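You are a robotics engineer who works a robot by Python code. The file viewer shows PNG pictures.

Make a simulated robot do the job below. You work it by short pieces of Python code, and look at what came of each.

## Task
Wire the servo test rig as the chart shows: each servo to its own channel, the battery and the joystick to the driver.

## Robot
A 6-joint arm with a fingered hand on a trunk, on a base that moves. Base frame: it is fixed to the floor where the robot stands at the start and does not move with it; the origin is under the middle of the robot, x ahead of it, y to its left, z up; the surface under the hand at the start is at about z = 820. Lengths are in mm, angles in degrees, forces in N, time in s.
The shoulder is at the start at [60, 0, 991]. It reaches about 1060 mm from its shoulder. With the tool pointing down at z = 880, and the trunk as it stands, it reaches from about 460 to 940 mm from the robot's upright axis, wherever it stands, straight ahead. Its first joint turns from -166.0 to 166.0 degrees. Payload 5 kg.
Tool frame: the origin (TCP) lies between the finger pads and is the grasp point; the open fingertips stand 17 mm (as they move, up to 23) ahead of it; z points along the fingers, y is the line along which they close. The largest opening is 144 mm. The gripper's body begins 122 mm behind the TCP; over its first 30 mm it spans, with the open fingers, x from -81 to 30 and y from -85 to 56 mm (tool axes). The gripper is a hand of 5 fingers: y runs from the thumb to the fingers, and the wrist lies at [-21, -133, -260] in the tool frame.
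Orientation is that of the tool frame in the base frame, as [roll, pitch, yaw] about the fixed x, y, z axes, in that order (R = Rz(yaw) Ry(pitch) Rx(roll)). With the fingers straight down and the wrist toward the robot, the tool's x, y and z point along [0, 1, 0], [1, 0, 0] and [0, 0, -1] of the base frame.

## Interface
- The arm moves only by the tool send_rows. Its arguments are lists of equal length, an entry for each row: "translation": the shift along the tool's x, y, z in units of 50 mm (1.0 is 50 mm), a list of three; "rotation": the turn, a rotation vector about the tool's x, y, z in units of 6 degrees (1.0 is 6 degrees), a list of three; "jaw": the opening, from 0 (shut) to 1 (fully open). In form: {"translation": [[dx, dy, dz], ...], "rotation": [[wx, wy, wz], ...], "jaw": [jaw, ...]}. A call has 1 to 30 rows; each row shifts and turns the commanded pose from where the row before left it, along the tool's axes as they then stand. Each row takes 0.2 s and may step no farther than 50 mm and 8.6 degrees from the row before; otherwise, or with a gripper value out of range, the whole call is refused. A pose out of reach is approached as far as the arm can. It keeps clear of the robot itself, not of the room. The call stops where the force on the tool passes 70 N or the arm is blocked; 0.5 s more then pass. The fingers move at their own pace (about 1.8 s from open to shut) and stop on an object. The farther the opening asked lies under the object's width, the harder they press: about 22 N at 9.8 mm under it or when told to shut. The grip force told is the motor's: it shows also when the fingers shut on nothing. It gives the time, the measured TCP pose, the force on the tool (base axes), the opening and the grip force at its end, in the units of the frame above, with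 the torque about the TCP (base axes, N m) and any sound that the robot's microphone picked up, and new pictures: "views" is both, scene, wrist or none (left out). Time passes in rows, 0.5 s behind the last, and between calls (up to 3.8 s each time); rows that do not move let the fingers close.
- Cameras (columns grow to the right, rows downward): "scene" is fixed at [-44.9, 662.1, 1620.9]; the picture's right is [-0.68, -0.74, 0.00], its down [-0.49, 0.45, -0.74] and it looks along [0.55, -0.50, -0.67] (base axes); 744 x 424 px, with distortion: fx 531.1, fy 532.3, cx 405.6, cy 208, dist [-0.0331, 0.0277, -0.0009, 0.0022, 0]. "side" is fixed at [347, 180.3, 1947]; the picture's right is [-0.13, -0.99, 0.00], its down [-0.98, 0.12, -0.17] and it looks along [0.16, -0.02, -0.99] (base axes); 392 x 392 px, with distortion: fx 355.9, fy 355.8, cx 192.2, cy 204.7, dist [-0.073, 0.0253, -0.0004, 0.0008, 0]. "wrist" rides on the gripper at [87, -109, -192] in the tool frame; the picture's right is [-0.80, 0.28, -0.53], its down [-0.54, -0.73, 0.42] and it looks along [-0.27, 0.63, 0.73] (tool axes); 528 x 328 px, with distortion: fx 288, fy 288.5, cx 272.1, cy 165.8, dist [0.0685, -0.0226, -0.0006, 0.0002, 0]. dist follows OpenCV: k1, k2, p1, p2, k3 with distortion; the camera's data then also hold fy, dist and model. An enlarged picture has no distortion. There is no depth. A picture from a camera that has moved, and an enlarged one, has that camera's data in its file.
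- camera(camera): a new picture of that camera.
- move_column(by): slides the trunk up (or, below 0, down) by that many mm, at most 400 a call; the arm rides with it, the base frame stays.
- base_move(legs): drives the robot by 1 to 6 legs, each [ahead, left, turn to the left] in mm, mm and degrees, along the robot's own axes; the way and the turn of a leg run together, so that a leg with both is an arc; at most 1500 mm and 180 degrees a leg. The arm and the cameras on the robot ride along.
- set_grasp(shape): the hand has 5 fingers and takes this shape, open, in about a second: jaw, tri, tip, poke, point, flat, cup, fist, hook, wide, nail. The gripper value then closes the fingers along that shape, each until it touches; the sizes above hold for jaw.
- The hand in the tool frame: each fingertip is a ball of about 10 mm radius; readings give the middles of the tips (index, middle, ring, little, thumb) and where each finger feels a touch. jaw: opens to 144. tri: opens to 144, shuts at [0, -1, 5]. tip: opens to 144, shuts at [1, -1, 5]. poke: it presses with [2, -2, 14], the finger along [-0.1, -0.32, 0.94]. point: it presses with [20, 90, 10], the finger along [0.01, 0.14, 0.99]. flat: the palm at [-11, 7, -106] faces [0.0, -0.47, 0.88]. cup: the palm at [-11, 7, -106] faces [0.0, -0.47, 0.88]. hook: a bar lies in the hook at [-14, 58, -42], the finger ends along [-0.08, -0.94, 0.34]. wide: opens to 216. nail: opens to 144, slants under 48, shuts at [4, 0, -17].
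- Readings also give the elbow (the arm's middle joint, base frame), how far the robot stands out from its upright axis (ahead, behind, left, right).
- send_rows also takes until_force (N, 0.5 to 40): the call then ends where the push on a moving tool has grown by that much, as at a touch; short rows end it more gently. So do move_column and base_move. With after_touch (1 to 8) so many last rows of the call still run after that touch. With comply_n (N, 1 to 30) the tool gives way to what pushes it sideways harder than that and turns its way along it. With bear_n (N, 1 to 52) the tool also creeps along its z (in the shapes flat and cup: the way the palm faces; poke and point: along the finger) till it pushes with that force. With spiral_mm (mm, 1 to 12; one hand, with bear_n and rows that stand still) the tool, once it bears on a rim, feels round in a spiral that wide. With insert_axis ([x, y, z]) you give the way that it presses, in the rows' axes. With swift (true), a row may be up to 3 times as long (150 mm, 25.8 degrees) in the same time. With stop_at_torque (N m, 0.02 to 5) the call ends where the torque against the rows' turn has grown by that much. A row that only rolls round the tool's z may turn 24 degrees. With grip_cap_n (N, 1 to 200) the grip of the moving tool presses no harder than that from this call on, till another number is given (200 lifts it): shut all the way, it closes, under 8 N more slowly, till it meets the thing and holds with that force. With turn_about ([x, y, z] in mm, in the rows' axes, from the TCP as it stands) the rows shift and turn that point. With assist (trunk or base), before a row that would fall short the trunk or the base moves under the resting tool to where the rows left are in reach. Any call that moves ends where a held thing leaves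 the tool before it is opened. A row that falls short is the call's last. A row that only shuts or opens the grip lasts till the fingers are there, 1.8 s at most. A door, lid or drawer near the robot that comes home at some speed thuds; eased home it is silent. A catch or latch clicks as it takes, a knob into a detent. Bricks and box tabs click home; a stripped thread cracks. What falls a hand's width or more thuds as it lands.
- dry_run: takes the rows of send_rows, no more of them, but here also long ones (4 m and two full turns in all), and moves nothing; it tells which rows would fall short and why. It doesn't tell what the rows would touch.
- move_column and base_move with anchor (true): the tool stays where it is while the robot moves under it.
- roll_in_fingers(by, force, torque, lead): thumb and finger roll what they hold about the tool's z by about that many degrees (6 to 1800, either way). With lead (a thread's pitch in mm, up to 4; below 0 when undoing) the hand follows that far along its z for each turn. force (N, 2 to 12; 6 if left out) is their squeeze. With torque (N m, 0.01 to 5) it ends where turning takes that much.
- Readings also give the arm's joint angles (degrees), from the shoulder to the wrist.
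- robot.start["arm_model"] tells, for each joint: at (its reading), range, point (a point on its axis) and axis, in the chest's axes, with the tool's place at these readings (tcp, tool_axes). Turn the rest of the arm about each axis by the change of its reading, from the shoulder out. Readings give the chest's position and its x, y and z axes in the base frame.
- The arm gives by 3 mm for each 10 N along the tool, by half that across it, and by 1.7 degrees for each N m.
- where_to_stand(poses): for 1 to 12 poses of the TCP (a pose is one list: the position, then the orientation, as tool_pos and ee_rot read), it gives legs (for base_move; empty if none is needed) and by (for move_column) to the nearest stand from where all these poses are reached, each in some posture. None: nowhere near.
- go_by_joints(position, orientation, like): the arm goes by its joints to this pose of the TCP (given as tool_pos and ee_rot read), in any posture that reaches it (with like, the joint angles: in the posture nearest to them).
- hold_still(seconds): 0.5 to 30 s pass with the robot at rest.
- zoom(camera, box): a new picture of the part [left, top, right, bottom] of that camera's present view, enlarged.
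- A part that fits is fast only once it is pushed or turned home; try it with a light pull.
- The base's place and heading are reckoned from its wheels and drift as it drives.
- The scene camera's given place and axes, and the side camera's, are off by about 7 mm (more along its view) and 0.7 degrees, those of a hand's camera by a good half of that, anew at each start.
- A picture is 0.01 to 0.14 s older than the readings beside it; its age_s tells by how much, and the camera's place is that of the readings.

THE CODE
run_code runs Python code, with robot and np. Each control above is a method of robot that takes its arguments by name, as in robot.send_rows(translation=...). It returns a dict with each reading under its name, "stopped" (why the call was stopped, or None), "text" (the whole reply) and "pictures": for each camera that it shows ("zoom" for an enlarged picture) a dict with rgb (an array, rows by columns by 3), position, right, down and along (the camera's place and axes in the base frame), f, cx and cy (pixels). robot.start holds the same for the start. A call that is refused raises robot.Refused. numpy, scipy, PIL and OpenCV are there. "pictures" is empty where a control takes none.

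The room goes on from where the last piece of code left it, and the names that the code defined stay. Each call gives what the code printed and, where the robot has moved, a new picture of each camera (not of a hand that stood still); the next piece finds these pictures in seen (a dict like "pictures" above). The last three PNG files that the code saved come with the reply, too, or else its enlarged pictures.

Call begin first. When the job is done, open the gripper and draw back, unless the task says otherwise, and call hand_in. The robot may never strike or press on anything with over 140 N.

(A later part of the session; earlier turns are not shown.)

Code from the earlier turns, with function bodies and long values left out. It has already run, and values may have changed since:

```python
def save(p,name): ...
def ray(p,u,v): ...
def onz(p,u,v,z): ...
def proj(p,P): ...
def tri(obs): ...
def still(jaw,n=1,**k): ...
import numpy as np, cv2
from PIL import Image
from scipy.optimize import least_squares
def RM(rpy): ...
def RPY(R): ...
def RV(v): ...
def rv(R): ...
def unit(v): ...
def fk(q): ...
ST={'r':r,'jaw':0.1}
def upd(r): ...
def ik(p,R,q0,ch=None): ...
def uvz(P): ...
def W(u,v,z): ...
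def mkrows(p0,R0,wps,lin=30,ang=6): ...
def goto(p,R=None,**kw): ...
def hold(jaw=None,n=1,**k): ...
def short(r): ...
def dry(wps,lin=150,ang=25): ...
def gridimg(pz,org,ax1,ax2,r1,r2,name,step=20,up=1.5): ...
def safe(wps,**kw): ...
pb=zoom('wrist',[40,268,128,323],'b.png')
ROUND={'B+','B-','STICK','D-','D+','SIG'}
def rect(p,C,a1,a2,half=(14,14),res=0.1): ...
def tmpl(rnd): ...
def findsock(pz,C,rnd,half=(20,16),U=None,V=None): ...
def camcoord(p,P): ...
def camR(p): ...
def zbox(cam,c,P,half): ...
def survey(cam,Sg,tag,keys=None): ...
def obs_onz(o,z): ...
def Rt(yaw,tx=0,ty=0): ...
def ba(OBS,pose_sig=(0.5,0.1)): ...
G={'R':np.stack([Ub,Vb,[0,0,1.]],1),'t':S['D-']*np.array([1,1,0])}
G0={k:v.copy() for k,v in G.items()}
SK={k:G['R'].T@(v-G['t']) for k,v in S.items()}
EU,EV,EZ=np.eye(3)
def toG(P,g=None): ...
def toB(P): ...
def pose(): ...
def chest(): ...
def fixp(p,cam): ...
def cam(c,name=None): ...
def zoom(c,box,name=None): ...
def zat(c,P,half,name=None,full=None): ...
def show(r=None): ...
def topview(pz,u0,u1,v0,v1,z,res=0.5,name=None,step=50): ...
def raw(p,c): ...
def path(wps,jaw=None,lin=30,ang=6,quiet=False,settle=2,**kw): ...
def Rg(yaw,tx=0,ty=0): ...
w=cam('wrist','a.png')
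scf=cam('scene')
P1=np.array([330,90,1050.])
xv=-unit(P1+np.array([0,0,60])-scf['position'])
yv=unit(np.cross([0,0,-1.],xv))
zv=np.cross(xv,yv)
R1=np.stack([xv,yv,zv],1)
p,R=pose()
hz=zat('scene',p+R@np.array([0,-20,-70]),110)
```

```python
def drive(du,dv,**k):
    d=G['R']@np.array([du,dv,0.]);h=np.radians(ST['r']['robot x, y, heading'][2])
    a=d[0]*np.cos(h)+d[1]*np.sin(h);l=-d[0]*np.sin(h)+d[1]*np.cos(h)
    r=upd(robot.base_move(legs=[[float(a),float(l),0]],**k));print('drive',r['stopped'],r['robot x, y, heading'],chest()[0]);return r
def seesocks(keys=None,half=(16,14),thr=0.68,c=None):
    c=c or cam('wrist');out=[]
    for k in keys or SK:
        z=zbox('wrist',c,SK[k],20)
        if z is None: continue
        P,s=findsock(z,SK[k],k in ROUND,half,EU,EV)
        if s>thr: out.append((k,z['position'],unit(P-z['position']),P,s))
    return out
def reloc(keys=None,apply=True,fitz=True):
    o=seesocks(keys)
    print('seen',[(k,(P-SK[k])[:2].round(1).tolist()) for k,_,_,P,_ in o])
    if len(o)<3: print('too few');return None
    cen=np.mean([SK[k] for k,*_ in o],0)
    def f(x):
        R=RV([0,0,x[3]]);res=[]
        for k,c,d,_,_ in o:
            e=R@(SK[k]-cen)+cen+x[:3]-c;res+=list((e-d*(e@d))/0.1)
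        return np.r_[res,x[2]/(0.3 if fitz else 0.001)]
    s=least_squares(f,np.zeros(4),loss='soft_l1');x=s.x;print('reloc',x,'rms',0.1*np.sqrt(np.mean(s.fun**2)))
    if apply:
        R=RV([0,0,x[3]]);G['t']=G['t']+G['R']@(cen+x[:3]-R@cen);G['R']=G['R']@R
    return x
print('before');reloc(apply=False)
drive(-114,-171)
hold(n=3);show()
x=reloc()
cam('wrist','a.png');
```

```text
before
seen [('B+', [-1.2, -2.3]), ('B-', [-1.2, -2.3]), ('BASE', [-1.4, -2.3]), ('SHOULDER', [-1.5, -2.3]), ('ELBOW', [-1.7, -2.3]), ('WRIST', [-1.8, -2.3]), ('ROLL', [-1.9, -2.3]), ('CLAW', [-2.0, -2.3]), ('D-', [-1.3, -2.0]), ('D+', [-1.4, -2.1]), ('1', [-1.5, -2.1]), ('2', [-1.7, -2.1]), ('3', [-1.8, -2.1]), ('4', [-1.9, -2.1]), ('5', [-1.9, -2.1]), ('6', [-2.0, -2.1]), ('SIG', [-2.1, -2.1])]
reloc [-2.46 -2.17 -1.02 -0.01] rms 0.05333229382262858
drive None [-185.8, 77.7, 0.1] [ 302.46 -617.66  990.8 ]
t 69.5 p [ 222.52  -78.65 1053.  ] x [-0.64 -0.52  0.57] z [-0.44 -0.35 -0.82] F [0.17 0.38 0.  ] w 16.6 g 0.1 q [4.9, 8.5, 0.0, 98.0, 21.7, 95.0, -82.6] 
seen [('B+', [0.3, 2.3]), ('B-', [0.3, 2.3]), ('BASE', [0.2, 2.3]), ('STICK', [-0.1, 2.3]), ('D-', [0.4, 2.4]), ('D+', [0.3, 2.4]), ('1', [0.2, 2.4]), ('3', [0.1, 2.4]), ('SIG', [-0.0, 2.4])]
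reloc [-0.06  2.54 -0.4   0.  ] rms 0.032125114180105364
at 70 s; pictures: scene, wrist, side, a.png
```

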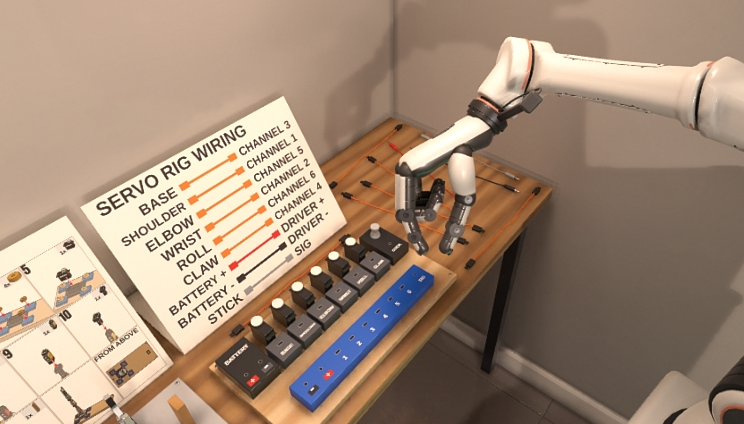

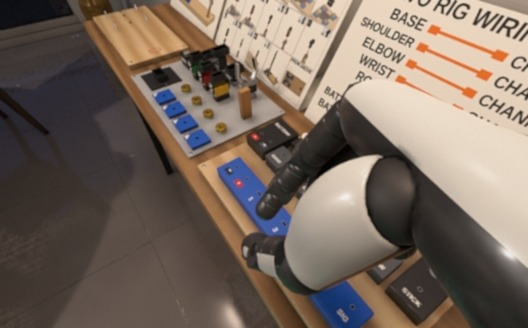

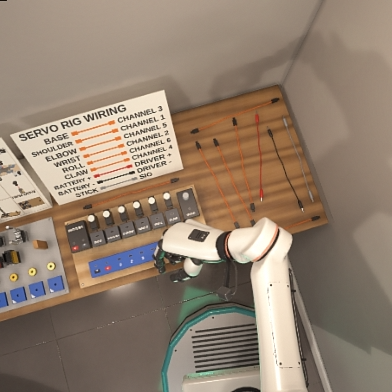

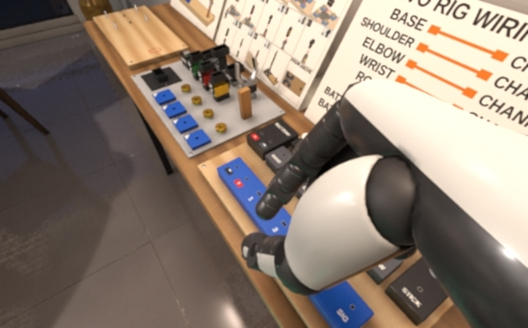

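```python
HS=np.array([[1,16,5.5,9.5],[2.5,23,-4,10],[4,31,-13,12],[6,36,-30,11],[8,42,-47,13],[10,44,-70,13],[11,45,-92,13],[12,46,-113,13],
[-1,-19,4,10],[0,-26,-9,11],[2,-33,-22,13],[3,-40,-45,13],[5,-48,-70,16],[10,-41,-108,24],[10,-42,-138,17],
[-15,44,-45,12],[-14,25,-44,11],[-13,6,-44,11],[-12,-5,-67,9],[-14,44,-80,12],[-12,44,-113,13],
[-38,40,-52,12],[-37,20,-53,11],[-36,0,-55,11],[-38,40,-85,12],[-38,40,-113,13],
[-62,25,-66,11],[-54,-2,-66,11],[-62,28,-90,11],[-62,28,-112,14],[-55,0,-130,24],[-20,0,-135,26],[5,0,-135,24],[-45,-40,-150,30],[-5,-40,-150,30],
[-21,-80,-185,42],[-21,-105,-222,48],[-21,-133,-260,60],[93,-120,-205,24],[55,-105,-200,16]])
def boxd(P,lo,hi):
    lo=np.array(lo,float);hi=np.array(hi,float);d=np.maximum(lo-P,P-hi);return np.linalg.norm(np.maximum(d,0),axis=1)+np.minimum(d.max(1),0)
CHn=unit([0,-(1087-820),375-225.]);CHs=unit([0,375-225,1087-820.])
def envd(P):
    D={}
    D['wallR']=733-P[:,0];D['wallB']=420-P[:,1]
    D['table']=boxd(P,[-1100,-80,795],[731,415,820])
    D['leg']=boxd(P,[670,-60,0],[720,-10,800])
    D['board']=boxd(P,[-75,-52,820],[359,165,836])
    D['driver']=boxd(P,[-20,-32,836],[309,18,862.5])
    D['blocks']=boxd(P,[-66,60,836],[348,156,862.5])
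    D['servos']=boxd(P,[14,115,836],[280,165,879])
    D['knob']=boxd(P,[313,117,860],[333,137,885])
    Q=P-np.array([0,225,820.]);L=np.stack([Q[:,0],Q@CHs,Q@CHn],1)
    D['chart']=boxd(L,[-80,0,-5],[346,308,0]);D['chart2']=boxd(L,[-600,0,-5],[-95,308,0])
    D['kit']=boxd(P,[-600,-55,820],[-110,200,890])
    return D
def clear(p,R,q=None,skip=()):
    P=p+HS[:,:3]@R.T;rad=HS[:,3].copy();names=[f'h{i}' for i in range(len(P))]
    if q is not None:
        cp,cR=chest();pts=fk(q)[2]@cR.T+cp
        for a,b,rr,nm in[(pts[1],pts[3],75,'upper'),(pts[3],pts[4],75,'elbow'),(pts[4],pts[5],55,'fore')]:
            for t in np.linspace(0,1,6): P=np.vstack([P,a+(b-a)*t]);rad=np.r_[rad,rr];names.append(nm)
    best=[]
    for k,d in envd(P).items():
        if k in skip: continue
        i=np.argmin(d-rad);best.append((round(float(d[i]-rad[i]),1),k,names[i]))
    return sorted(best)
def check(wps,skip=(),q=None,start=None,verbose=True):
    p0,R0=start or pose();q=np.array(ST['r']['joint angles']) if q is None else q
    _,_,ps=mkrows(p0,R0,wps,25,6);worst=(1e9,);mj=0;me=0;qs=[]
    for p,R in ps:
        q2,e=ik(p,R,q);mj=max(mj,abs(q2-q).max());me=max(me,e);q=q2;qs.append(q)
        c=clear(p,R,q,skip)[0]
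        if c[0]<worst[0]: worst=c+(p.round().tolist(),)
    qs=np.array(qs)
    if verbose: print('check: worst',worst,'maxjstep',round(mj,1),'ikerr',round(me,1),'qend',q.round(),'min|J6|',abs(qs[:,5]).min().round())
    return worst[0],mj,me,q
def safe(wps,minc=5,skip=(),**kw):
    c,mj,me,q=check(wps,skip)
    if c<minc or me>1: print('NOT RUN: clearance/ik');return None
    t=dry(wps)
    if not t.startswith('every row is in reach'): print('NOT RUN:',t); return None
    return path(wps,**kw)
def Rpick(a,phi=38):
    a=unit(a);n=unit(EZ-a*a[2]);c,s=np.cos(np.radians(phi)),np.sin(np.radians(phi))
    x=c*a+s*n;z=s*a-c*n;return np.stack([x,np.cross(z,x),z],1)
def Rins(h,phi=38):
    h=unit(h);c,s=np.cos(np.radians(phi)),np.sin(np.radians(phi))
    z=c*h-s*EZ;x=-s*h-c*EZ;return np.stack([x,np.cross(z,x),z],1)
Gs=dict(G);G.update(G0);pbG=fixp(pb,'wrist');G.update(Gs)
cs_=np.array([onz(pbG,*px,827) for px in [(275,48),(365,72),(291,226),(195,203)]]);print([np.linalg.norm(cs_[i]-cs_[i-1]) for i in range(4)])
ts_=np.array([onz(pbG,*px,825) for px in [(210,211),(271,226),(241,290),(176,276)]]);print([np.linalg.norm(ts_[i]-ts_[i-1]) for i in range(4)]);print(cs_,ts_)
PIN=np.array([0,-1.0,4.7])
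Rp=Rpick([-1,0,0]);print(clear(np.array([409,-54,830])-Rp@PIN,Rp))
check([([409,-54,900],Rp)])
for h in([0,1,0],[0,-1,0]):
    for k in ['D-','3','SIG','B+','STICK']:
        Ri=Rins(h);p=SK[k]+[0,0,13]-Ri@PIN;print(h,k,clear(p,Ri)[:3])
```

```text
[np.float64(19.731401305968983), np.float64(11.711078415606597), np.float64(19.806719568051513), np.float64(11.750796693633978)]
[np.float64(7.789584948573124), np.float64(7.528098421207669), np.float64(7.676836770276474), np.float64(7.759048824922084)]
[[445.07   6.91 827.  ]
 [456.62   8.83 827.  ]
 [459.69 -10.74 827.  ]
 [448.08 -12.59 827.  ]] [[450.16 -12.58 825.  ]
 [457.61 -11.44 825.  ]
 [458.92 -19.   825.  ]
 [451.27 -20.29 825.  ]]
[(-0.1, 'table', 'h8'), (39.2, 'board', 'h0'), (84.5, 'wallR', 'h37'), (89.5, 'driver', 'h0'), (95.0, 'blocks', 'h2'), (145.2, 'leg', 'h30'), (150.4, 'knob', 'h4'), (181.6, 'servos', 'h2'), (245.1, 'chart', 'h4'), (414.0, 'wallB', 'h7'), (508.2, 'kit', 'h0'), (556.8, 'chart2', 'h2')]
check: worst (66.2, 'board', 'h0', [409.0, -54.0, 900.0]) maxjstep 3.2 ikerr 0.0 qend [ 27.  14.   0. 116.  47.  66. -83.] min|J6| 66.0
[0, 1, 0] D- [(2.1, 'driver', 'h0'), (28.6, 'board', 'h0'), (44.6, 'table', 'h0')]
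[0, 1, 0] 3 [(2.1, 'driver', 'h0'), (28.6, 'board', 'h0'), (44.6, 'table', 'h0')]
[0, 1, 0] SIG [(2.1, 'driver', 'h0'), (28.6, 'board', 'h0'), (44.6, 'table', 'h0')]
[0, 1, 0] B+ [(2.1, 'blocks', 'h0'), (8.8, 'kit', 'h4'), (28.6, 'board', 'h0')]
[0, 1, 0] STICK [(2.1, 'blocks', 'h0'), (20.7, 'knob', 'h8'), (28.4, 'servos', 'h0')]
[0, -1, 0] D- [(2.1, 'driver', 'h0'), (23.0, 'kit', 'h38'), (28.0, 'blocks', 'h4')]
[0, -1, 0] 3 [(2.1, 'driver', 'h0'), (28.0, 'blocks', 'h4'), (28.6, 'board', 'h0')]
[0, -1, 0] SIG [(2.1, 'driver', 'h0'), (28.0, 'blocks', 'h4'), (28.6, 'board', 'h0')]
[0, -1, 0] B+ [(-9.6, 'chart2', 'h38'), (2.1, 'blocks', 'h0'), (13.6, 'kit', 'h11')]
[0, -1, 0] STICK [(-9.6, 'chart', 'h38'), (2.1, 'blocks', 'h0'), (3.5, 'servos', 'h10')]
at 70 s; pictures: none, as the robot has not moved
```

```python
def fine(p,R=None,tol=0.4,n=3,**kw):
    R=pose()[1] if R is None else R
    for i in range(n):
        p0,R0=pose()
        if np.linalg.norm(p-p0)<tol and np.linalg.norm(rv(R0.T@R))<0.25: break
        r=path([(p,R)],quiet=True,**kw)
        if r['stopped']: break
    p0,R0=pose();return p0-p,rv(R0@R.T)
Pt=np.array([412,-54,830.])
r=safe([(Pt+[0,0,120]-Rp@PIN,Rp),(Pt+[0,0,35]-Rp@PIN,Rp)],jaw=0.18)
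print(fine(Pt+[0,0,35]-Rp@PIN,Rp));print(ST['r']['fingertips'])
zw=zat('wrist',[405,-54,825],35,'a.png');zs=zat('scene',[405,-54,825],30,'b.png')
```

```text
check: worst (34.9, 'table', 'h8', [415.0, -53.0, 869.0]) maxjstep 2.8 ikerr 0.0 qend [ 27.  18.   0. 116.  49.  65. -87.] min|J6| 65.0
t 72.3 p [414.84 -50.48 869.8 ] x [-0.79  0.    0.62] z [-0.62 -0.   -0.79] F [-0.29  0.66  0.1 ] w 26.4 g 0.1 q [26.9, 17.7, 0.0, 115.6, 48.9, 64.6, -85.6] 
(array([ 0.99, -1.51,  0.9 ]), array([-0.16,  0.1 ,  0.18]))
[[-0.7, 22.5, 5.5], [-11.9, -4.7, -66.5], [-35.2, -9.7, -78.5], [-52.3, -12.2, -87.2], [0.1, -23.6, 3.8]]
at 74 s; pictures: scene, wrist, side, a.png, b.png
```

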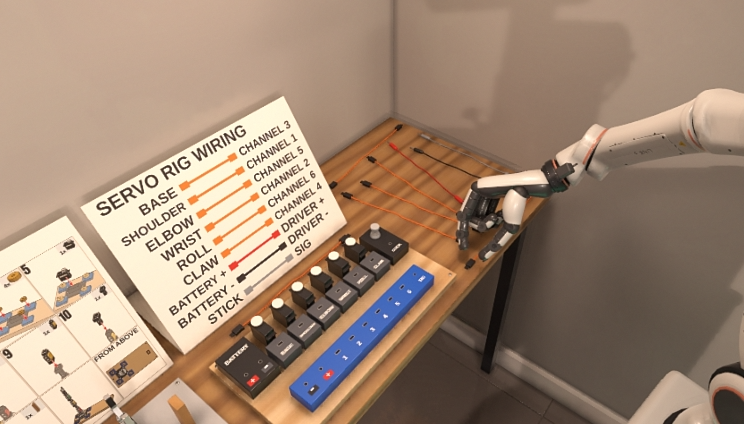

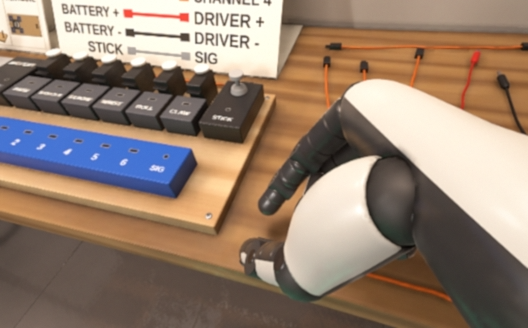

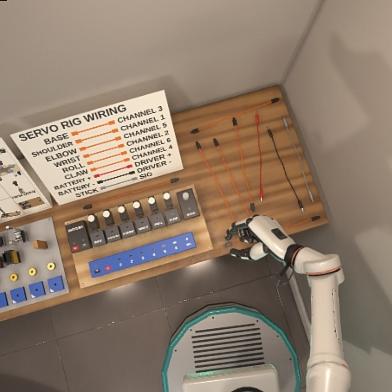

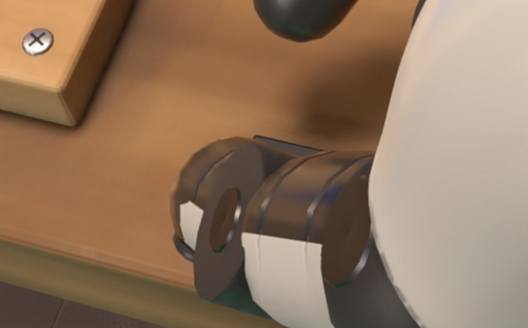

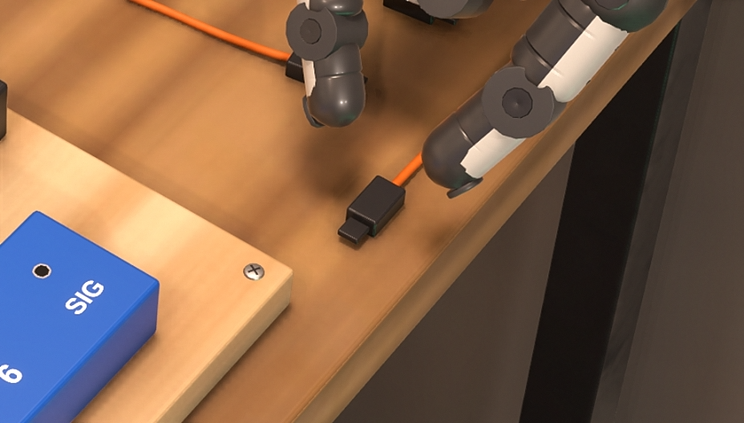

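```python
def rel(d=(0,0,0),w=(0,0,0),n=1,settle=2,jaw=None,**kw):
    if jaw is not None: ST['jaw']=jaw
    p,R=pose();t=R.T@np.array(d,float)/n/50;ww=R.T@np.array(w,float)/n/6
    T=[t.tolist()]*n+[[0,0,0]]*settle;Ro=[ww.tolist()]*n+[[0,0,0]]*settle
    r=upd(robot.send_rows(translation=T,rotation=Ro,jaw=[ST['jaw']]*len(T),**kw))
    if short(r): r['stopped']=(r['stopped'] or '')+' '.join(short(r))
    return r
p00,R00=pose()
for d in [(0,0,0),(0,0,0),(0,1,0),(0,0,0),(0,1,0),(0,1,0),(0,-1,0),(0,-1,0),(0,-1,0),(0,-1,0),(0,0,0),(1,0,0),(1,0,0),(-1,0,0),(-1,0,0),(0,0,1),(0,0,1),(0,0,-1),(0,0,-1)]:
    r=rel(d);p,R=pose();print(d,p-p00,rv(R@R00.T),r['time_s'],r['chest position'])
```

```text
(0, 0, 0) [ 0.   0.  -0.1] [0. 0. 0.] 75.1 [-186.1, 81.2, 990.9]
(0, 0, 0) [-0.1   0.02 -0.1 ] [0. 0. 0.] 75.8 [-186.1, 81.2, 990.9]
(0, 1, 0) [-2.18  1.49  0.  ] [0. 0. 0.] 76.5 [-186.1, 81.2, 990.9]
(0, 0, 0) [-2.2   1.39  0.  ] [0. 0. 0.] 77.2 [-186.1, 81.2, 990.9]
(0, 1, 0) [-0.66  3.26 -2.6 ] [0. 0. 0.] 77.9 [-186.1, 81.2, 990.9]
(0, 1, 0) [-0.66  3.26 -2.6 ] [0. 0. 0.] 78.6 [-186.0, 81.2, 990.9]
(0, -1, 0) [-0.33  1.07 -1.2 ] [0. 0. 0.] 79.3 [-186.1, 81.2, 990.9]
(0, -1, 0) [-0.18  0.74 -1.5 ] [0. 0. 0.] 80.0 [-186.1, 81.2, 990.9]
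(0, -1, 0) [ 0.18 -0.74 -1.3 ] [0. 0. 0.] 80.7 [-186.1, 81.2, 990.9]
(0, -1, 0) [ 0.29 -0.66 -0.6 ] [0. 0. 0.] 81.4 [-186.1, 81.2, 990.9]
(0, 0, 0) [ 0.2  -0.64 -0.7 ] [0. 0. 0.] 82.1 [-186.1, 81.2, 990.9]
(1, 0, 0) [-0.02 -1.32 -0.4 ] [0. 0. 0.] 82.8 [-186.1, 81.2, 990.9]
(1, 0, 0) [ 2.72 -1.27  0.  ] [0. 0. 0.] 83.5 [-186.1, 81.2, 990.9]
(-1, 0, 0) [ 0.04 -1.53 -1.2 ] [0. 0. 0.] 84.2 [-186.1, 81.2, 990.9]
(-1, 0, 0) [ 0.6  -1.83 -0.9 ] [0. 0. 0.] 84.9 [-186.1, 81.2, 990.9]
(0, 0, 1) [-0.7  -2.92 -0.5 ] [0. 0. 0.] 85.6 [-186.1, 81.2, 990.9]
(0, 0, 1) [-1.06 -2.05  1.1 ] [0. 0. 0.] 86.3 [-186.1, 81.2, 990.9]
(0, 0, -1) [-1.09 -2.86 -1.4 ] [0. 0. 0.] 87.0 [-186.0, 81.1, 990.8]
(0, 0, -1) [-1.3  -1.71  0.1 ] [0. 0. 0.] 87.7 [-186.1, 81.2, 990.9]
at 88 s; pictures: scene, wrist, side
```

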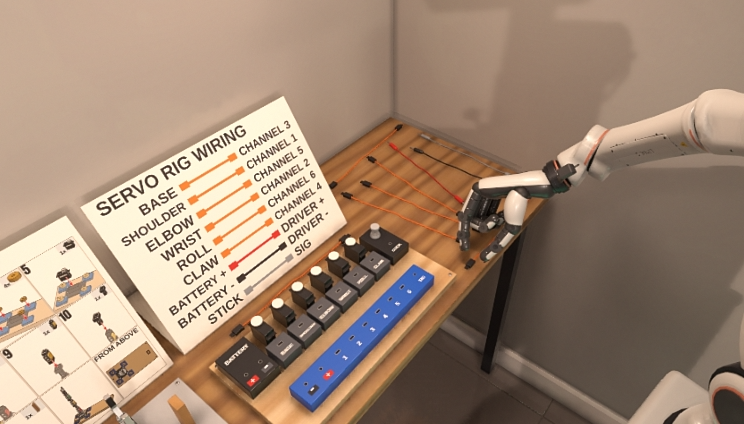

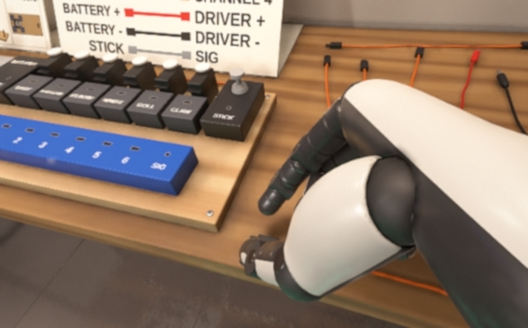

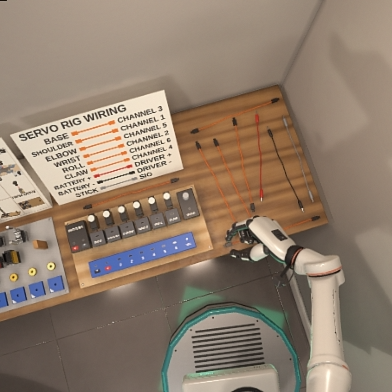

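```python
c0=cam('wrist');p00,R00=pose()
def sockoff(k,c=None):
    o=seesocks([k],c=c);return (o[0][3]-SK[k]) if o else None
for d in [(0,0,0),(0,1,0),(0,1,0),(0,1,0),(0,-1,0),(0,-1,0),(0,-1,0),(1,0,0),(1,0,0),(-1,0,0),(-1,0,0),(0,0,1),(0,0,-1),(0,0.3,0),(0,0.3,0),(0,-0.6,0)]:
    r=rel(d);p,R=pose();c=cam('wrist');print(d,'tcp',p-p00,'cam',c['position']-c0['position'],rv(camR(c)@camR(c0).T),'SIG',sockoff('SIG',c),'fk',toG(fk(r['joint angles'])[0]+r['chest position'])-p00)
save(c,'a.png')
```

```text
(0, 0, 0) tcp [0.  0.  0.1] cam [-0.02 -0.1   0.1 ] [-0.  0. -0.] SIG [-0.1  -0.49  0.  ] fk [ 1.39 -1.24  0.51]
(0, 1, 0) tcp [ 0.98 -0.78 -1.1 ] cam [0.55 1.42 0.11] [-0.06 -0.08 -0.07] SIG [ 1.29 -0.19  0.  ] fk [ 0.79 -0.58  0.33]
(0, 1, 0) tcp [ 0.79  1.69 -1.6 ] cam [ 0.25  2.08 -1.3 ] [-0.11  0.05 -0.11] SIG [ 1.51 -0.79  0.  ] fk [ 0.47  0.37 -0.77]
(0, 1, 0) tcp [-0.01  2.33 -0.7 ] cam [-0.72  2.95  1.2 ] [-0.04 -0.04 -0.16] SIG [-0.95  1.06  0.  ] fk [ 0.29  1.17 -0.38]
(0, -1, 0) tcp [-0.03  2.24 -0.6 ] cam [-0.74  2.85  1.2 ] [-0.03 -0.04 -0.17] SIG [-0.46  0.77  0.  ] fk [ 0.29  1.17 -0.38]
(0, -1, 0) tcp [ 0.    0.61 -1.6 ] cam [-0.41  0.57 -0.9 ] [ 0.03 -0.05 -0.15] SIG [ 0.76 -1.2   0.  ] fk [ 0.99 -0.36 -0.52]
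(0, -1, 0) tcp [ 0.85 -0.96 -0.5 ] cam [ 0.72 -0.54  0.4 ] [ 0.01 -0.03 -0.19] SIG [0.45 0.17 0.  ] fk [ 2.14 -1.59 -0.31]
(1, 0, 0) tcp [ 0.87 -0.86 -0.6 ] cam [ 0.73 -0.44  0.3 ] [-0.01 -0.03 -0.19] SIG [0.52 0.12 0.  ] fk [ 2.14 -1.59 -0.31]
(1, 0, 0) tcp [ 2.83 -0.68 -2.5 ] cam [ 1.81 -0.11  0.6 ] [-0.03 -0.05 -0.09] SIG [-1.05  0.38  0.  ] fk [ 3.78 -0.83 -1.09]
(-1, 0, 0) tcp [ 2.19  0.34 -1.6 ] cam [ 0.91  1.16 -1.  ] [-0.02 -0.05 -0.04] SIG [ 0.5 -0.5  0. ] fk [ 2.07 -0.33  0.01]
(-1, 0, 0) tcp [ 0.56  0.31 -2.8 ] cam [-0.78  0.22 -0.6 ] [-0.01 -0.05 -0.17] SIG [-0.16 -1.14  0.  ] fk [ 1.43 -0.26 -1.  ]
(0, 0, 1) tcp [ 0.91  1.16 -0.4 ] cam [-0.28  3.17  1.1 ] [-0.    0.02 -0.25] SIG [-0.4   2.26  0.  ] fk [1.03 0.74 0.4 ]
(0, 0, -1) tcp [ 1.26 -0.32 -1.6 ] cam [ 0.59  1.71 -0.59] [-0.02 -0.14 -0.17] SIG [ 1.98 -0.06  0.  ] fk [ 0.99 -0.36 -0.52]
(0, 0.3, 0) tcp [ 1.17 -0.3  -1.6 ] cam [ 0.51  1.83 -0.59] [-0.02 -0.14 -0.17] SIG [1.93 0.   0.  ] fk [1.46 0.27 0.04]
(0, 0.3, 0) tcp [ 2.47  0.19 -1.3 ] cam [ 1.35  1.39 -0.8 ] [ 0.05 -0.01 -0.12] SIG [ 1.23 -0.12  0.  ] fk [ 2.36  0.15 -0.17]
(0, -0.6, 0) tcp [ 1.79 -0.2   0.9 ] cam [-0.5   0.68  1.7 ] [-0.01 -0.06 -0.18] SIG [-0.24  1.03  0.  ] fk [ 1.49 -1.4   1.11]
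at 99 s; pictures: scene, wrist, side, a.png
```

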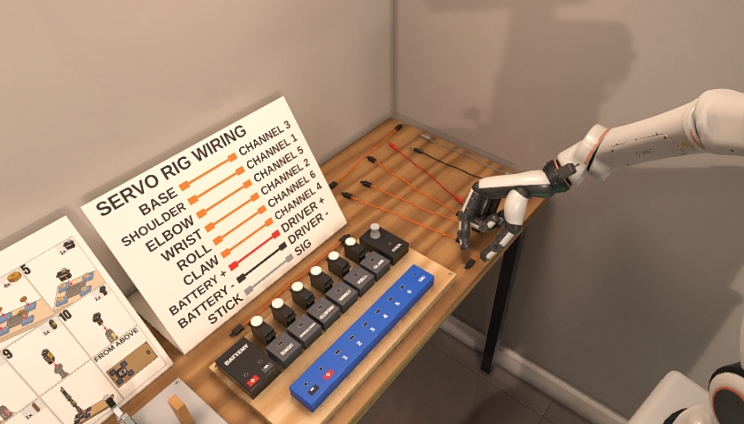

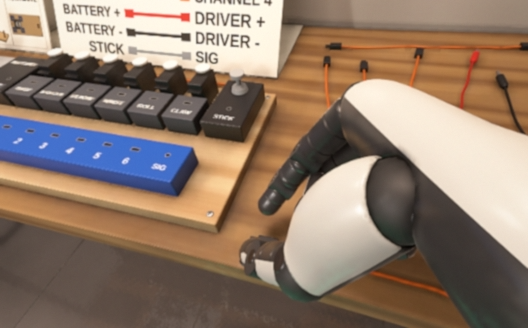

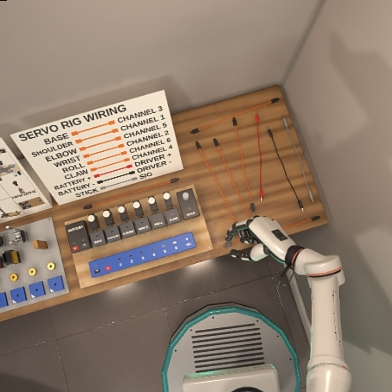

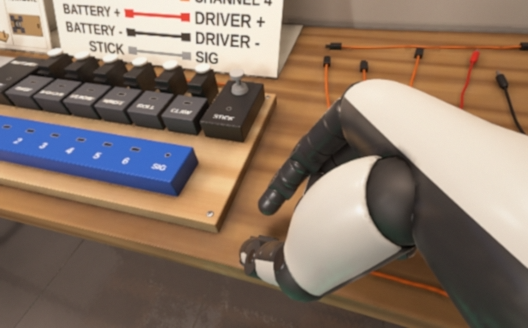

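```python
import itertools
from scipy.ndimage import map_coordinates, gaussian_filter
FB=(20,6,3.5);FT=(8,4,1.5);RBd=(18,4.5);RPn=(14,1.75)
def box_edges(lo,hi,cl,sil=True,step=1.0):
    lo=np.array(lo,float);hi=np.array(hi,float);out=[]
    vis={(ax,s):(cl[ax]>hi[ax] if s else cl[ax]<lo[ax]) for ax in range(3) for s in(0,1)}
    for ax in range(3):
        b,c=[i for i in range(3) if i!=ax]
        for sb in(0,1):
            for sc_ in(0,1):
                n=int(vis[b,sb])+int(vis[c,sc_])
                if n==0 or(sil and n==2): continue
                P=np.zeros(3);ch=0.2
                P[b]=hi[b]-ch if sb else lo[b]+ch;P[c]=hi[c]-ch if sc_ else lo[c]+ch
                T=np.eye(3)[ax];L=hi[ax]-lo[ax]
                for t in np.linspace(lo[ax]+0.7,hi[ax]-0.7,max(2,int(L/step))):
                    Q=P.copy();Q[ax]=t;out.append((Q,T))
    return out
def cyl_edges(x0,x1,r,cl,caps=(0,1),step=1.0):
    out=[];n=unit([0,-cl[2],cl[1]]);m=unit([0,cl[1],cl[2]])
    for s in(-1,1):
        for t in np.linspace(x0+.5,x1-.5,int((x1-x0)/step)): out.append((np.array([t,0,0])+s*r*n,np.array([1.,0,0])))
    for e in caps:
        x=(x0,x1)[e];facing=(cl[0]>x1) if e else (cl[0]<x0)
        for th in np.linspace(-1.2,1.2,max(5,int(2.4*r/step*1.5))):
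            sg=-1 if facing else 1
            out.append((np.array([x,0,0])+r*(sg*np.cos(th)*m+np.sin(th)*n),-sg*np.sin(th)*m+np.cos(th)*n))
    return out
def hitbox(P,cl,lo,hi):
    d=cl-P;d[abs(d)<1e-9]=1e-9;t1=(np.array(lo)-P)/d;t2=(np.array(hi)-P)/d
    a=np.minimum(t1,t2).max(1);b=np.maximum(t1,t2).min(1);return (a<b)&(b>1e-3)
def plug_edges(kind,cl,sil=True):
    if kind=='flat':
        lo,hi=[-FB[0],-FB[1],-FB[2]],[0,FB[1],FB[2]];lo2,hi2=[0,-FT[1],-FT[2]],[FT[0],FT[1],FT[2]]
        A=box_edges(lo,hi,cl,sil);B=box_edges(lo2,hi2,cl,sil,0.6);B=[b for b in B if b[0][0]>0.5]
        h=hitbox(np.array([b[0] for b in B]),cl,lo,hi);B=[b for b,x in zip(B,h) if not x]
        h=hitbox(np.array([b[0] for b in A]),cl,lo2,hi2);A=[b for b,x in zip(A,h) if not x]
        E=A+B
    else:
        A=cyl_edges(-RBd[0],0,RBd[1],cl,(1,));B=cyl_edges(0,RPn[0]-0.5,RPn[1],cl,(1,),0.6)
        n=unit([0,-cl[2],cl[1]]);m=unit([0,cl[1],cl[2]]);dd=np.hypot(cl[1],cl[2])
        B=[b for b in B if cl[0]>0 or np.hypot(b[0]@n,b[0]@m+b[0][0]*dd/(-cl[0]))>RBd[1]+0.4]
        A=[b for b in A if cl[0]<0 or b[0][0]<-0.1 or abs(b[0]@n)>RPn[1]+.4]
        E=A+B
    return np.array([e[0] for e in E]),np.array([e[1] for e in E])
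def handsph(tp=None,tips=None):
    p,R=tp or pose();tips=np.array(tips if tips is not None else ST['r']['fingertips']);H=HS.copy()
    for i0,t,ws in((0,tips[0],[1,.9,.8,.7,.6,.4,.2,0]),(8,tips[4],[1,.9,.8,.6,.4,.2,0])):
        d=t-HS[i0,:3]
        for j,w_ in enumerate(ws): H[i0+j,:3]+=d*w_
    H=np.vstack([H[:36]]+[(H[i]+H[i+1])/2 for i in(0,1,2,3,4,8,9,10,11,12)])
    return p+H[:,:3]@R.T,H[:,3]
def occluded(P,cpos,sph,margin=1.5):
    Cc,rr=sph;d=cpos-P;d/=np.linalg.norm(d,axis=1,keepdims=True)
    V=Cc[None]-P[:,None];t=np.clip((V*d[:,None]).sum(2),0,None)
    return (np.linalg.norm(V-t[...,None]*d[:,None],axis=2)<rr+margin).any(1)
def fitplug(kind,pics,p0,R0,sph=None,free=(0,1,2,3,4,5),sig=(3,3,3,8,8,8),ranges=(3,2,1.2,0.7,0.5),zmin=None,verbose=True):
    p,R=np.array(p0,float),R0.copy();free=[f for f in free if not(kind=='round' and f==3)]
    ims=[gaussian_filter(z['rgb'].astype('f4'),(0.8,0.8,0)) for z in pics]
    ims=[np.sqrt(i)*16 for i in ims]
    x=np.zeros(6);sig=np.array(sig,float)
    def PR(x): return p0+x[:3],R0@RV(x[3:])
    for rg in ranges:
        p,R=PR(x);M=[]
        for z,im in zip(pics,ims):
            L,T=plug_edges(kind,R.T@(z['position']-p));P=p+L@R.T
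            ok=np.ones(len(P),bool) if sph is None else ~occluded(P,z['position'],sph)
            if zmin is not None: ok&=P[:,2]>zmin
            L,T,P=L[ok],T[ok],P[ok]
            if len(L)==0: continue
            q=proj(z,P);t=proj(z,P+0.1*T@R.T)-q;t/=np.linalg.norm(t,axis=1,keepdims=True);n=np.stack([-t[:,1],t[:,0]],1)
            sc_=z['f']/((p-z['position'])@z['along']);s=np.arange(-rg*sc_,rg*sc_+.01,0.5)
            X=q[:,None]+s[None,:,None]*n[:,None];g=0
            for c in range(3):
                v=sum(map_coordinates(im[...,c],[X[...,1]+k*t[:,1:2],X[...,0]+k*t[:,0:1]],order=1,mode='nearest') for k in(-1.5,0,1.5))/3
                g=g+np.gradient(v,axis=1)**2
            g=np.sqrt(g)*2;gw=g*np.exp(-0.5*(s/(rg*sc_))**2)[None];j=gw.argmax(1);gm=g[np.arange(len(j)),j]
            ok=(gm>4)&(j>0)&(j<len(s)-1)&(q[:,0]>2)&(q[:,1]>2)&(q[:,0]<im.shape[1]-3)&(q[:,1]<im.shape[0]-3)
            if ok.sum(): M.append((z,L[ok],X[np.arange(len(j)),j][ok],n[ok],np.clip(gm[ok]/15,0,1),sc_))
        def f(y):
            xx=np.zeros(6);xx[free]=y;p,R=PR(xx);res=[]
            for z,L,Q,n,w_,sc_ in M: res.append(((proj(z,p+L@R.T)-Q)*n).sum(1)/sc_*w_/(0.25*rg))
            return np.concatenate(res+[y/sig[free]*0.7])
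        s_=least_squares(f,x[free],loss='cauchy',x_scale=sig[free]);x[free]=s_.x
    p,R=PR(x)
    if verbose: print('fit',p,'d',x,'n',[len(m[1]) for m in M],'rms',round(float(np.median(abs(s_.fun[:-len(free)])))*0.25*rg,3) if M else None)
    return p,R
def overlay(kind,pics,p,R,name,sph=None,marks=(),half=26,size=420):
    out=[]
    for z in pics:
        c=proj(z,p-3*R[:,0])[0];sc_=z['f']/((p-z['position'])@z['along']);k=size/(2*half*sc_)
        A=np.array([[k,0,size/2-k*c[0]],[0,k,size/2-k*c[1]]]);im=cv2.warpAffine(z['rgb'],A,(size,size),flags=cv2.INTER_CUBIC)
        im=(255*(im/255.)**0.75).astype('u1')
        L,T=plug_edges(kind,R.T@(z['position']-p),False);P=p+L@R.T
        oc=np.zeros(len(P),bool) if sph is None else occluded(P,z['position'],sph,0)
        for q,o in zip(proj(z,P)*k+A[:,2],oc): cv2.circle(im,(int(round(q[0])),int(round(q[1]))),1,(255,0,255) if o else (0,255,0),-1)
        for m in marks:
            q=proj(z,m)[0]*k+A[:,2];cv2.drawMarker(im,(int(q[0]),int(q[1])),(255,255,0),cv2.MARKER_CROSS,8,1)
        out.append(im)
    Image.fromarray(np.hstack(out)).save(name)
def Rflat(a):
    a=unit(a);y=unit(np.cross(EZ,a));return np.stack([a,y,np.cross(a,y)],1)
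P0=np.array([399,-54,823.5]);pics=[zat('scene',P0,20),zat('side',P0,20)]
pp,pR=fitplug('flat',pics,P0,Rflat([-1,0,0]),handsph(),free=(0,1,2,5))
p,R=pose();tips=[p+R@np.array(ST['r']['fingertips'][i]) for i in(0,4)]
overlay('flat',pics,pp,pR,'a.png',handsph(),marks=tips,half=40,size=520)
```

```text
fit [399.82 -52.69 822.74] d [ 0.82  1.31 -0.76  0.    0.    0.09] n [113, 104] rms 0.057
at 99 s; pictures: a.png
```

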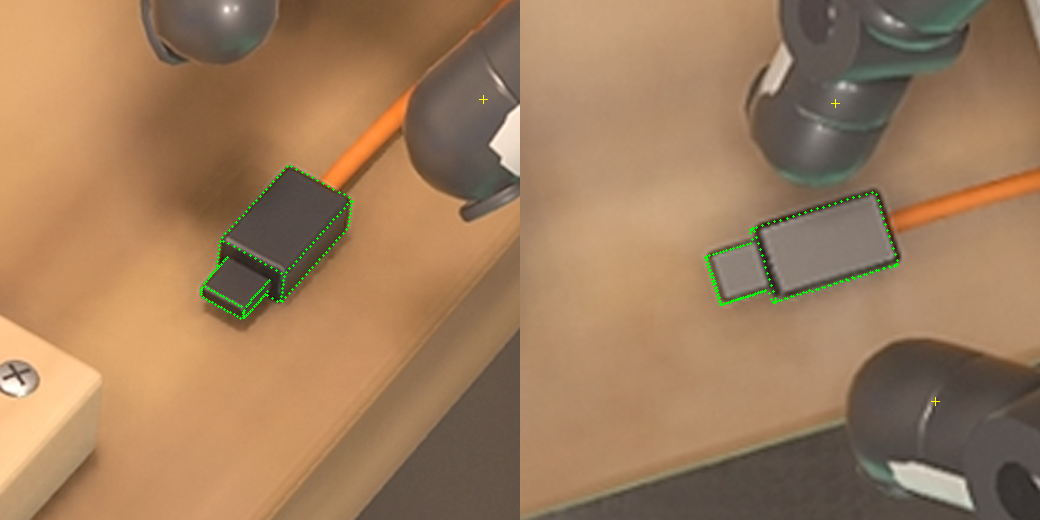

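```python
def wfix(keys=None,c=None,verbose=True,nmax=8):
    """wrist camera pose from the sockets; returns function that corrects wrist pictures"""
    c=c or cam('wrist');sph=handsph();ks=[]
    for k in keys or SK:
        u,v=proj(c,SK[k])[0]
        if 12<u<516 and 12<v<316 and (SK[k]-c['position'])@c['along']>50 and not occluded(SK[k][None],c['position'],sph,6)[0] and k not in USED: ks.append(k)
    ks.sort(key=lambda k:np.linalg.norm(SK[k]-c['position']))
    if len(ks)>nmax: ks=[ks[i] for i in sorted(set(np.linspace(0,len(ks)-1,nmax).round().astype(int)))]
    o=seesocks(ks,c=c) if ks else []
    c0=c['position']
    def f(x):
        R=RV(x[3:]);res=[]
        for k,cp,d,_,_ in o:
            e=SK[k]-(cp+x[:3]);d=R@d;res+=list((e-d*(e@d))/0.06)
        return np.r_[res,x[:3]/2.5,x[3:]/0.3]
    s=least_squares(f,np.zeros(6),loss='soft_l1');x=s.x
    if verbose: print('wfix',[a[0] for a in o],x,'rms',round(0.06*float(np.sqrt(np.mean(s.fun[:-6]**2))),3) if o else None)
    def corr(z):
        q=dict(z);R=RV(x[3:]);q['position']=z['position']+x[:3]
        for a in('right','down','along'): q[a]=R@z[a]
        return q
    corr.n=len(o);corr.c=corr(c);return corr
USED=set()
def fitball(pics,C0,axis,back,r0=9):
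    x=np.r_[C0,r0]
    for rg in(4,2,1,0.6):
        M=[]
        for z in pics:
            im=np.sqrt(gaussian_filter(z['rgb'].astype('f4'),(.8,.8,0)))*16
            d=unit(x[:3]-z['position']);e1=unit(np.cross(d,[0.3,0.2,1]));e2=np.cross(d,e1)
            N=np.array([np.cos(t)*e1+np.sin(t)*e2 for t in np.linspace(0,2*np.pi,90,endpoint=False)])
            N=N[(N@axis>-0.05)&(N@back<0.25)];s=np.arange(-rg,rg+.01,0.08)
            P=x[:3]+N[:,None]*(x[3]+s)[None,:,None];X=proj(z,P.reshape(-1,3)).reshape(len(N),len(s),2)
            g=sum(np.gradient(map_coordinates(im[...,c],[X[...,1],X[...,0]],order=1,mode='nearest'),axis=1) for c in range(3))
            j=g.argmax(1);Q=P[np.arange(len(j)),j];D=Q-z['position'];M.append((z['position'],D/np.linalg.norm(D,axis=1,keepdims=True)))
        f=lambda y:np.concatenate([(np.linalg.norm(np.cross(y[:3]-c,D),axis=1)-y[3])/0.2 for c,D in M])
        s_=least_squares(f,x,loss='cauchy');x=s_.x
    return x,np.median(abs(s_.fun))*0.2
cw=wfix();p,R=pose();ft=np.array(ST['r']['fingertips'])
balls=[]
for i,sg in((0,1),(4,-1)):
    C0=p+R@ft[i]+[-3,0,0]
    pics=[zat('scene',C0,20),zat('side',C0,20),cw(zat('wrist',C0,20))]
    x,e=fitball(pics if i==0 else pics[:2],C0,R@unit([0,-sg*0.5,0.85]),R@unit([0,sg*0.85,0.5]));balls.append(x);print(x,e,'tool',R.T@(x[:3]-p),ft[i])
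cwc=cw.c;print('cam in tool',R.T@(cwc['position']-p),R.T@camR(cwc))
out=[]
for z in [zat('scene',p,30),zat('side',p,30),cw(zat('wrist',p,30))]:
    im=z['rgb'].copy()
    for b in balls:
        q=proj(z,b[:3])[0];rr=b[3]*z['f']/((b[:3]-z['position'])@z['along']);cv2.circle(im,(int(round(q[0])),int(round(q[1]))),int(round(rr)),(0,255,0),1)
    out.append(cv2.resize(im,(int(im.shape[1]*400/im.shape[0]),400)))
Image.fromarray(np.hstack(out)).save('a.png')
```

```text
wfix ['SIG', 'STICK', '5', '4', '3', '2', 'ELBOW', 'BASE'] [-0.25 -0.74 -0.81  0.08 -0.02  0.04] rms 0.013
[410.09 -34.63 862.58   9.84] 0.17429453413573448 tool [-0.02 21.82 10.1 ] [-0.7 22.5  5.5]
[411.95 -81.06 863.63  11.15] 0.06237481564813141 tool [ -0.81 -24.61   8.31] [  0.1 -23.6   3.8]
cam in tool [  84.96 -112.02 -190.9 ] [[-0.8  -0.54 -0.27]
 [ 0.28 -0.73  0.63]
 [-0.54  0.42  0.73]]
at 99 s; pictures: a.png
```

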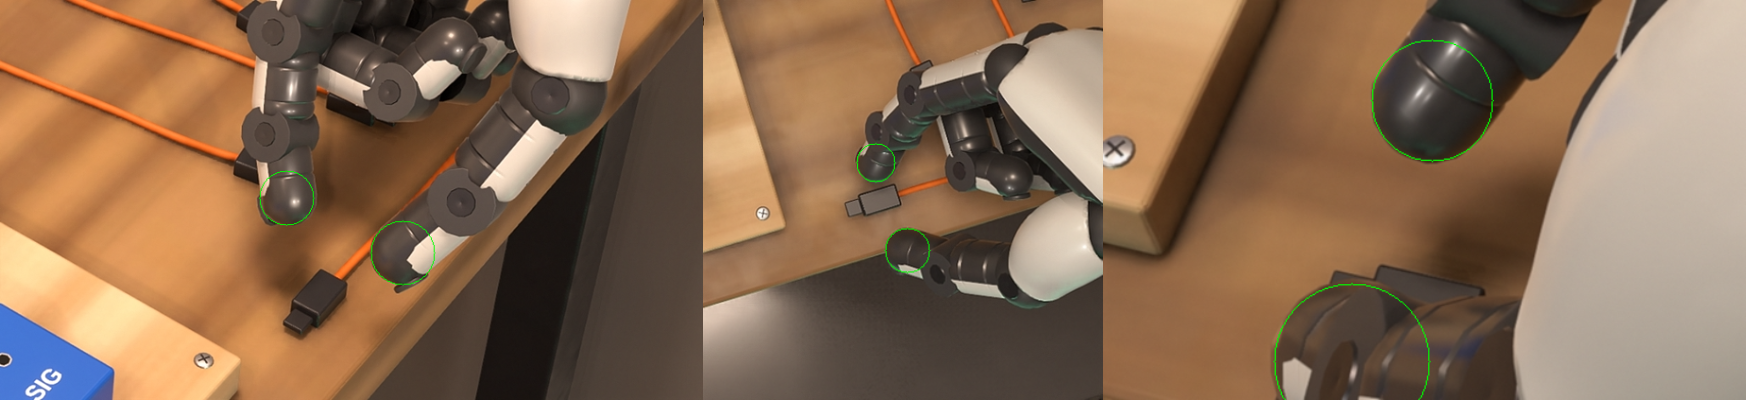

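```python
CAMT=np.array([85.4,-111.2,-195.4]);CAMR=R.T@camR(cwc)
HS[0,3]=9.8;HS[8,3]=11.1
PIN=np.array([-0.3,0,4.7])
def truep(verbose=True,**k):
    cw=wfix(verbose=verbose,**k);Rt_=camR(cw.c)@CAMR.T;pt=cw.c['position']-Rt_@CAMT
    if verbose: print('true',pt,'minus reading',pt-pose()[0],rv(Rt_@pose()[1].T))
    return pt,Rt_,cw
def force(): return G['R'].T@np.array(ST['r']['contact_force'])
pt,Rt_,cw=truep()
tgt=pp-13.5*pR[:,0];tgt[2]=820+10.5+6
d=tgt-(pt+Rt_@PIN);print(d)
rel(d,n=3);pt,Rt_,cw=truep();print('pinch',pt+Rt_@PIN)
d=tgt-(pt+Rt_@PIN);d[2]=0;rel(d)
r=rel([0,0,-10],n=10,settle=0,until_force=2.5);print(r['text'])
pt,Rt_,cw=truep();print('pinch',pt+Rt_@PIN)
pics=[zat('scene',pp,20),zat('side',pp,20),cw(zat('wrist',pp,25))]
overlay('flat',pics,pp,pR,'a.png',handsph((pt,Rt_)),half=30)
```

```text
wfix ['SIG', 'STICK', '5', '4', '3', '2', 'ELBOW', 'BASE'] [-0.25 -0.74 -0.81  0.08 -0.02  0.04] rms 0.013
true [413.94 -57.26 866.79] minus reading [-2.43 -0.84 -3.81] [ 0. -0. -0.]
[  2.05   4.6  -26.41]
wfix ['SIG', 'STICK', '5', '4', 'ROLL', 'WRIST', 'ELBOW', 'BASE'] [-1.08  0.09 -1.41  0.06  0.05  0.1 ] rms 0.017
true [415.93 -52.35 838.09] minus reading [-1.74 -1.19 -3.81] [-0.08  0.17  0.08]
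pinch [413.26 -52.38 834.22]
time_s: 102.4
tool_pos: [393.9, 62.4, 838.5]
ee_rot: [-179.8, -37.9, 99.6]
contact_force: [0.1, -1.1, 1.1]
moment: [-0.02, 0.01, 0.0]
width: 24.8
gripper_force: 0.0
shape: tip
fingertips: [[-0.7, 22.5, 5.5], [-11.9, -4.7, -66.5], [-35.2, -9.7, -78.5], [-52.3, -12.2, -87.2], [0.0, -24.5, 5.3]]
touch: [-, -, -, -, [-7.7, -25.6, 16.6]]
joint angles: [27.2, 21.2, 0.0, 116.2, 51.8, 63.1, -90.2]
elbow: [18.4, 8.1, 1306.3]
joints allow a turn about the tool's z of: [190.0, -70.0]
trunk travel left (down, up): [-400.0, 190.0]
robot x, y, heading: [-186.0, 77.8, 0.1]
stands out: [657.0, 319.0, 319.0, 319.0]
chest position: [-186.0, 81.1, 990.9]
chest axes: [[1.0, 0.0014, -0.0009], [-0.0014, 1.0, 0.0001], [0.0009, -0.0001, 1.0]]
stopped in row 6: the force on the tool changed by as much as was asked; the commanded pose now lies on the row's line, as far along as the tool got
wfix ['SIG', '6', '5', 'CLAW', 'ROLL', '3', 'ELBOW', 'SHOULDER'] [-1.52  0.29  0.12 -0.07  0.02  0.06] rms 0.012
true [416.3  -52.31 835.64] minus reading [-2.02 -0.23 -3.26] [-0.1   0.22  0.13]
pinch [413.63 -52.34 831.76]
at 102 s; pictures: scene, wrist, side, a.png
```

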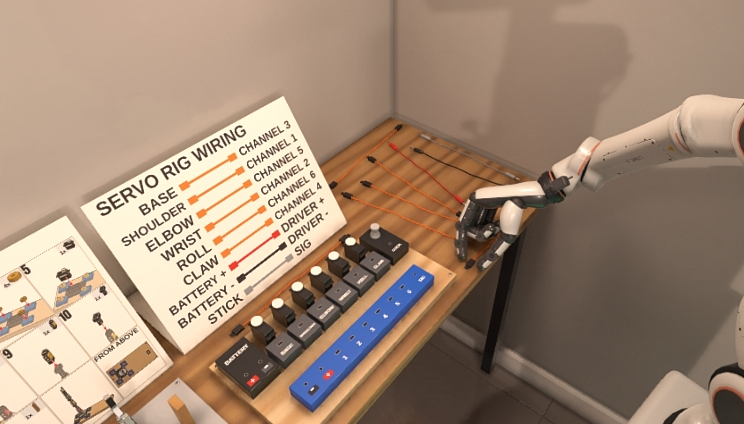

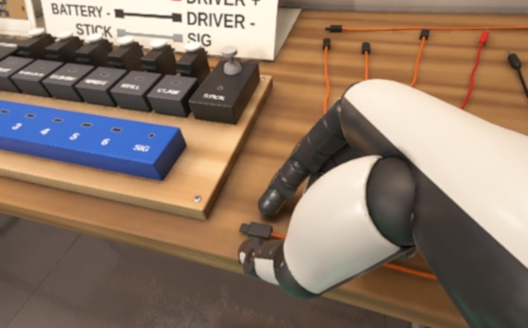

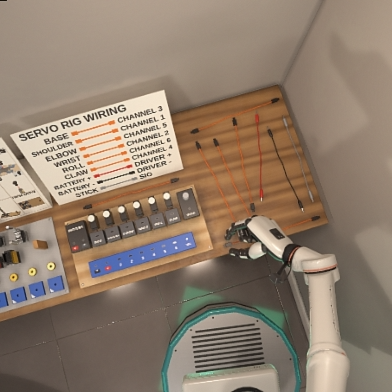

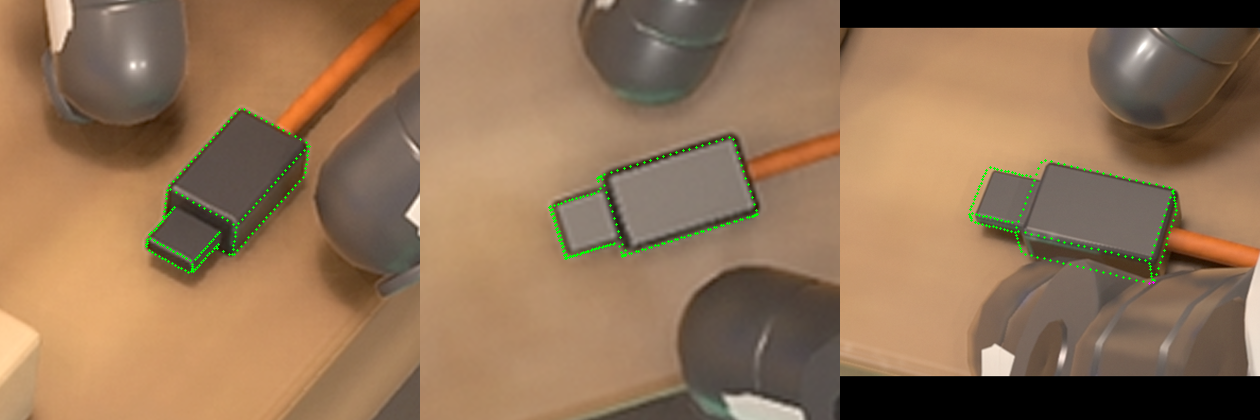

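```python
dn=(pose()[1].T@-EZ).tolist()
r=hold(0.0,n=6,bear_n=4,insert_axis=dn,grip_cap_n=8);print(r['text'])
pt,Rt_,cw=truep();print('pinch',pt+Rt_@PIN)
pics=[zat('scene',pp,20),zat('side',pp,20),cw(zat('wrist',pp,25))]
p2,R2_=fitplug('flat',pics,pp,pR,handsph((pt,Rt_)))
overlay('flat',pics,p2,R2_,'a.png',handsph((pt,Rt_)),half=30)
```

```text
time_s: 104.5
tool_pos: [394.2, 62.4, 839.7]
ee_rot: [-179.9, -38.1, 99.8]
contact_force: [-1.8, -1.0, 4.4]
mean force: [-1.4, -0.68, 4.8]
moment: [0.02, 0.03, 0.01]
width: 0.0
gripper_force: 5.0
shape: tip
fingertips: [[3.0, 6.4, 6.0], [-11.8, -4.6, -77.5], [-35.2, -7.7, -87.0], [-51.8, -11.2, -94.8], [1.2, -10.8, 5.3]]
joint angles: [27.3, 21.1, 0.0, 116.2, 51.7, 63.3, -90.1]
elbow: [18.4, 8.1, 1306.3]
joints allow a turn about the tool's z of: [190.0, -70.0]
trunk travel left (down, up): [-400.0, 190.0]
robot x, y, heading: [-186.0, 77.8, 0.1]
stands out: [656.0, 319.0, 319.0, 319.0]
chest position: [-187.0, 79.5, 990.8]
chest axes: [[1.0, 0.0014, -0.0006], [-0.0014, 1.0, 0.0001], [0.0006, -0.0001, 1.0]]
wfix ['SIG', 'STICK', '5', '4', 'ROLL', 'WRIST', 'ELBOW', 'BASE'] [-0.51  1.17  0.    0.07 -0.04  0.01] rms 0.014
true [417.   -52.36 836.83] minus reading [-1.38 -0.57 -3.28] [-0.08  0.15 -0.03]
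pinch [414.32 -52.37 832.95]
fit [400.3  -52.52 822.47] d [ 0.48  0.17 -0.27  1.89 -8.71  0.53] n [58, 39, 22] rms 0.062
at 105 s; pictures: scene, wrist, side, a.png
```

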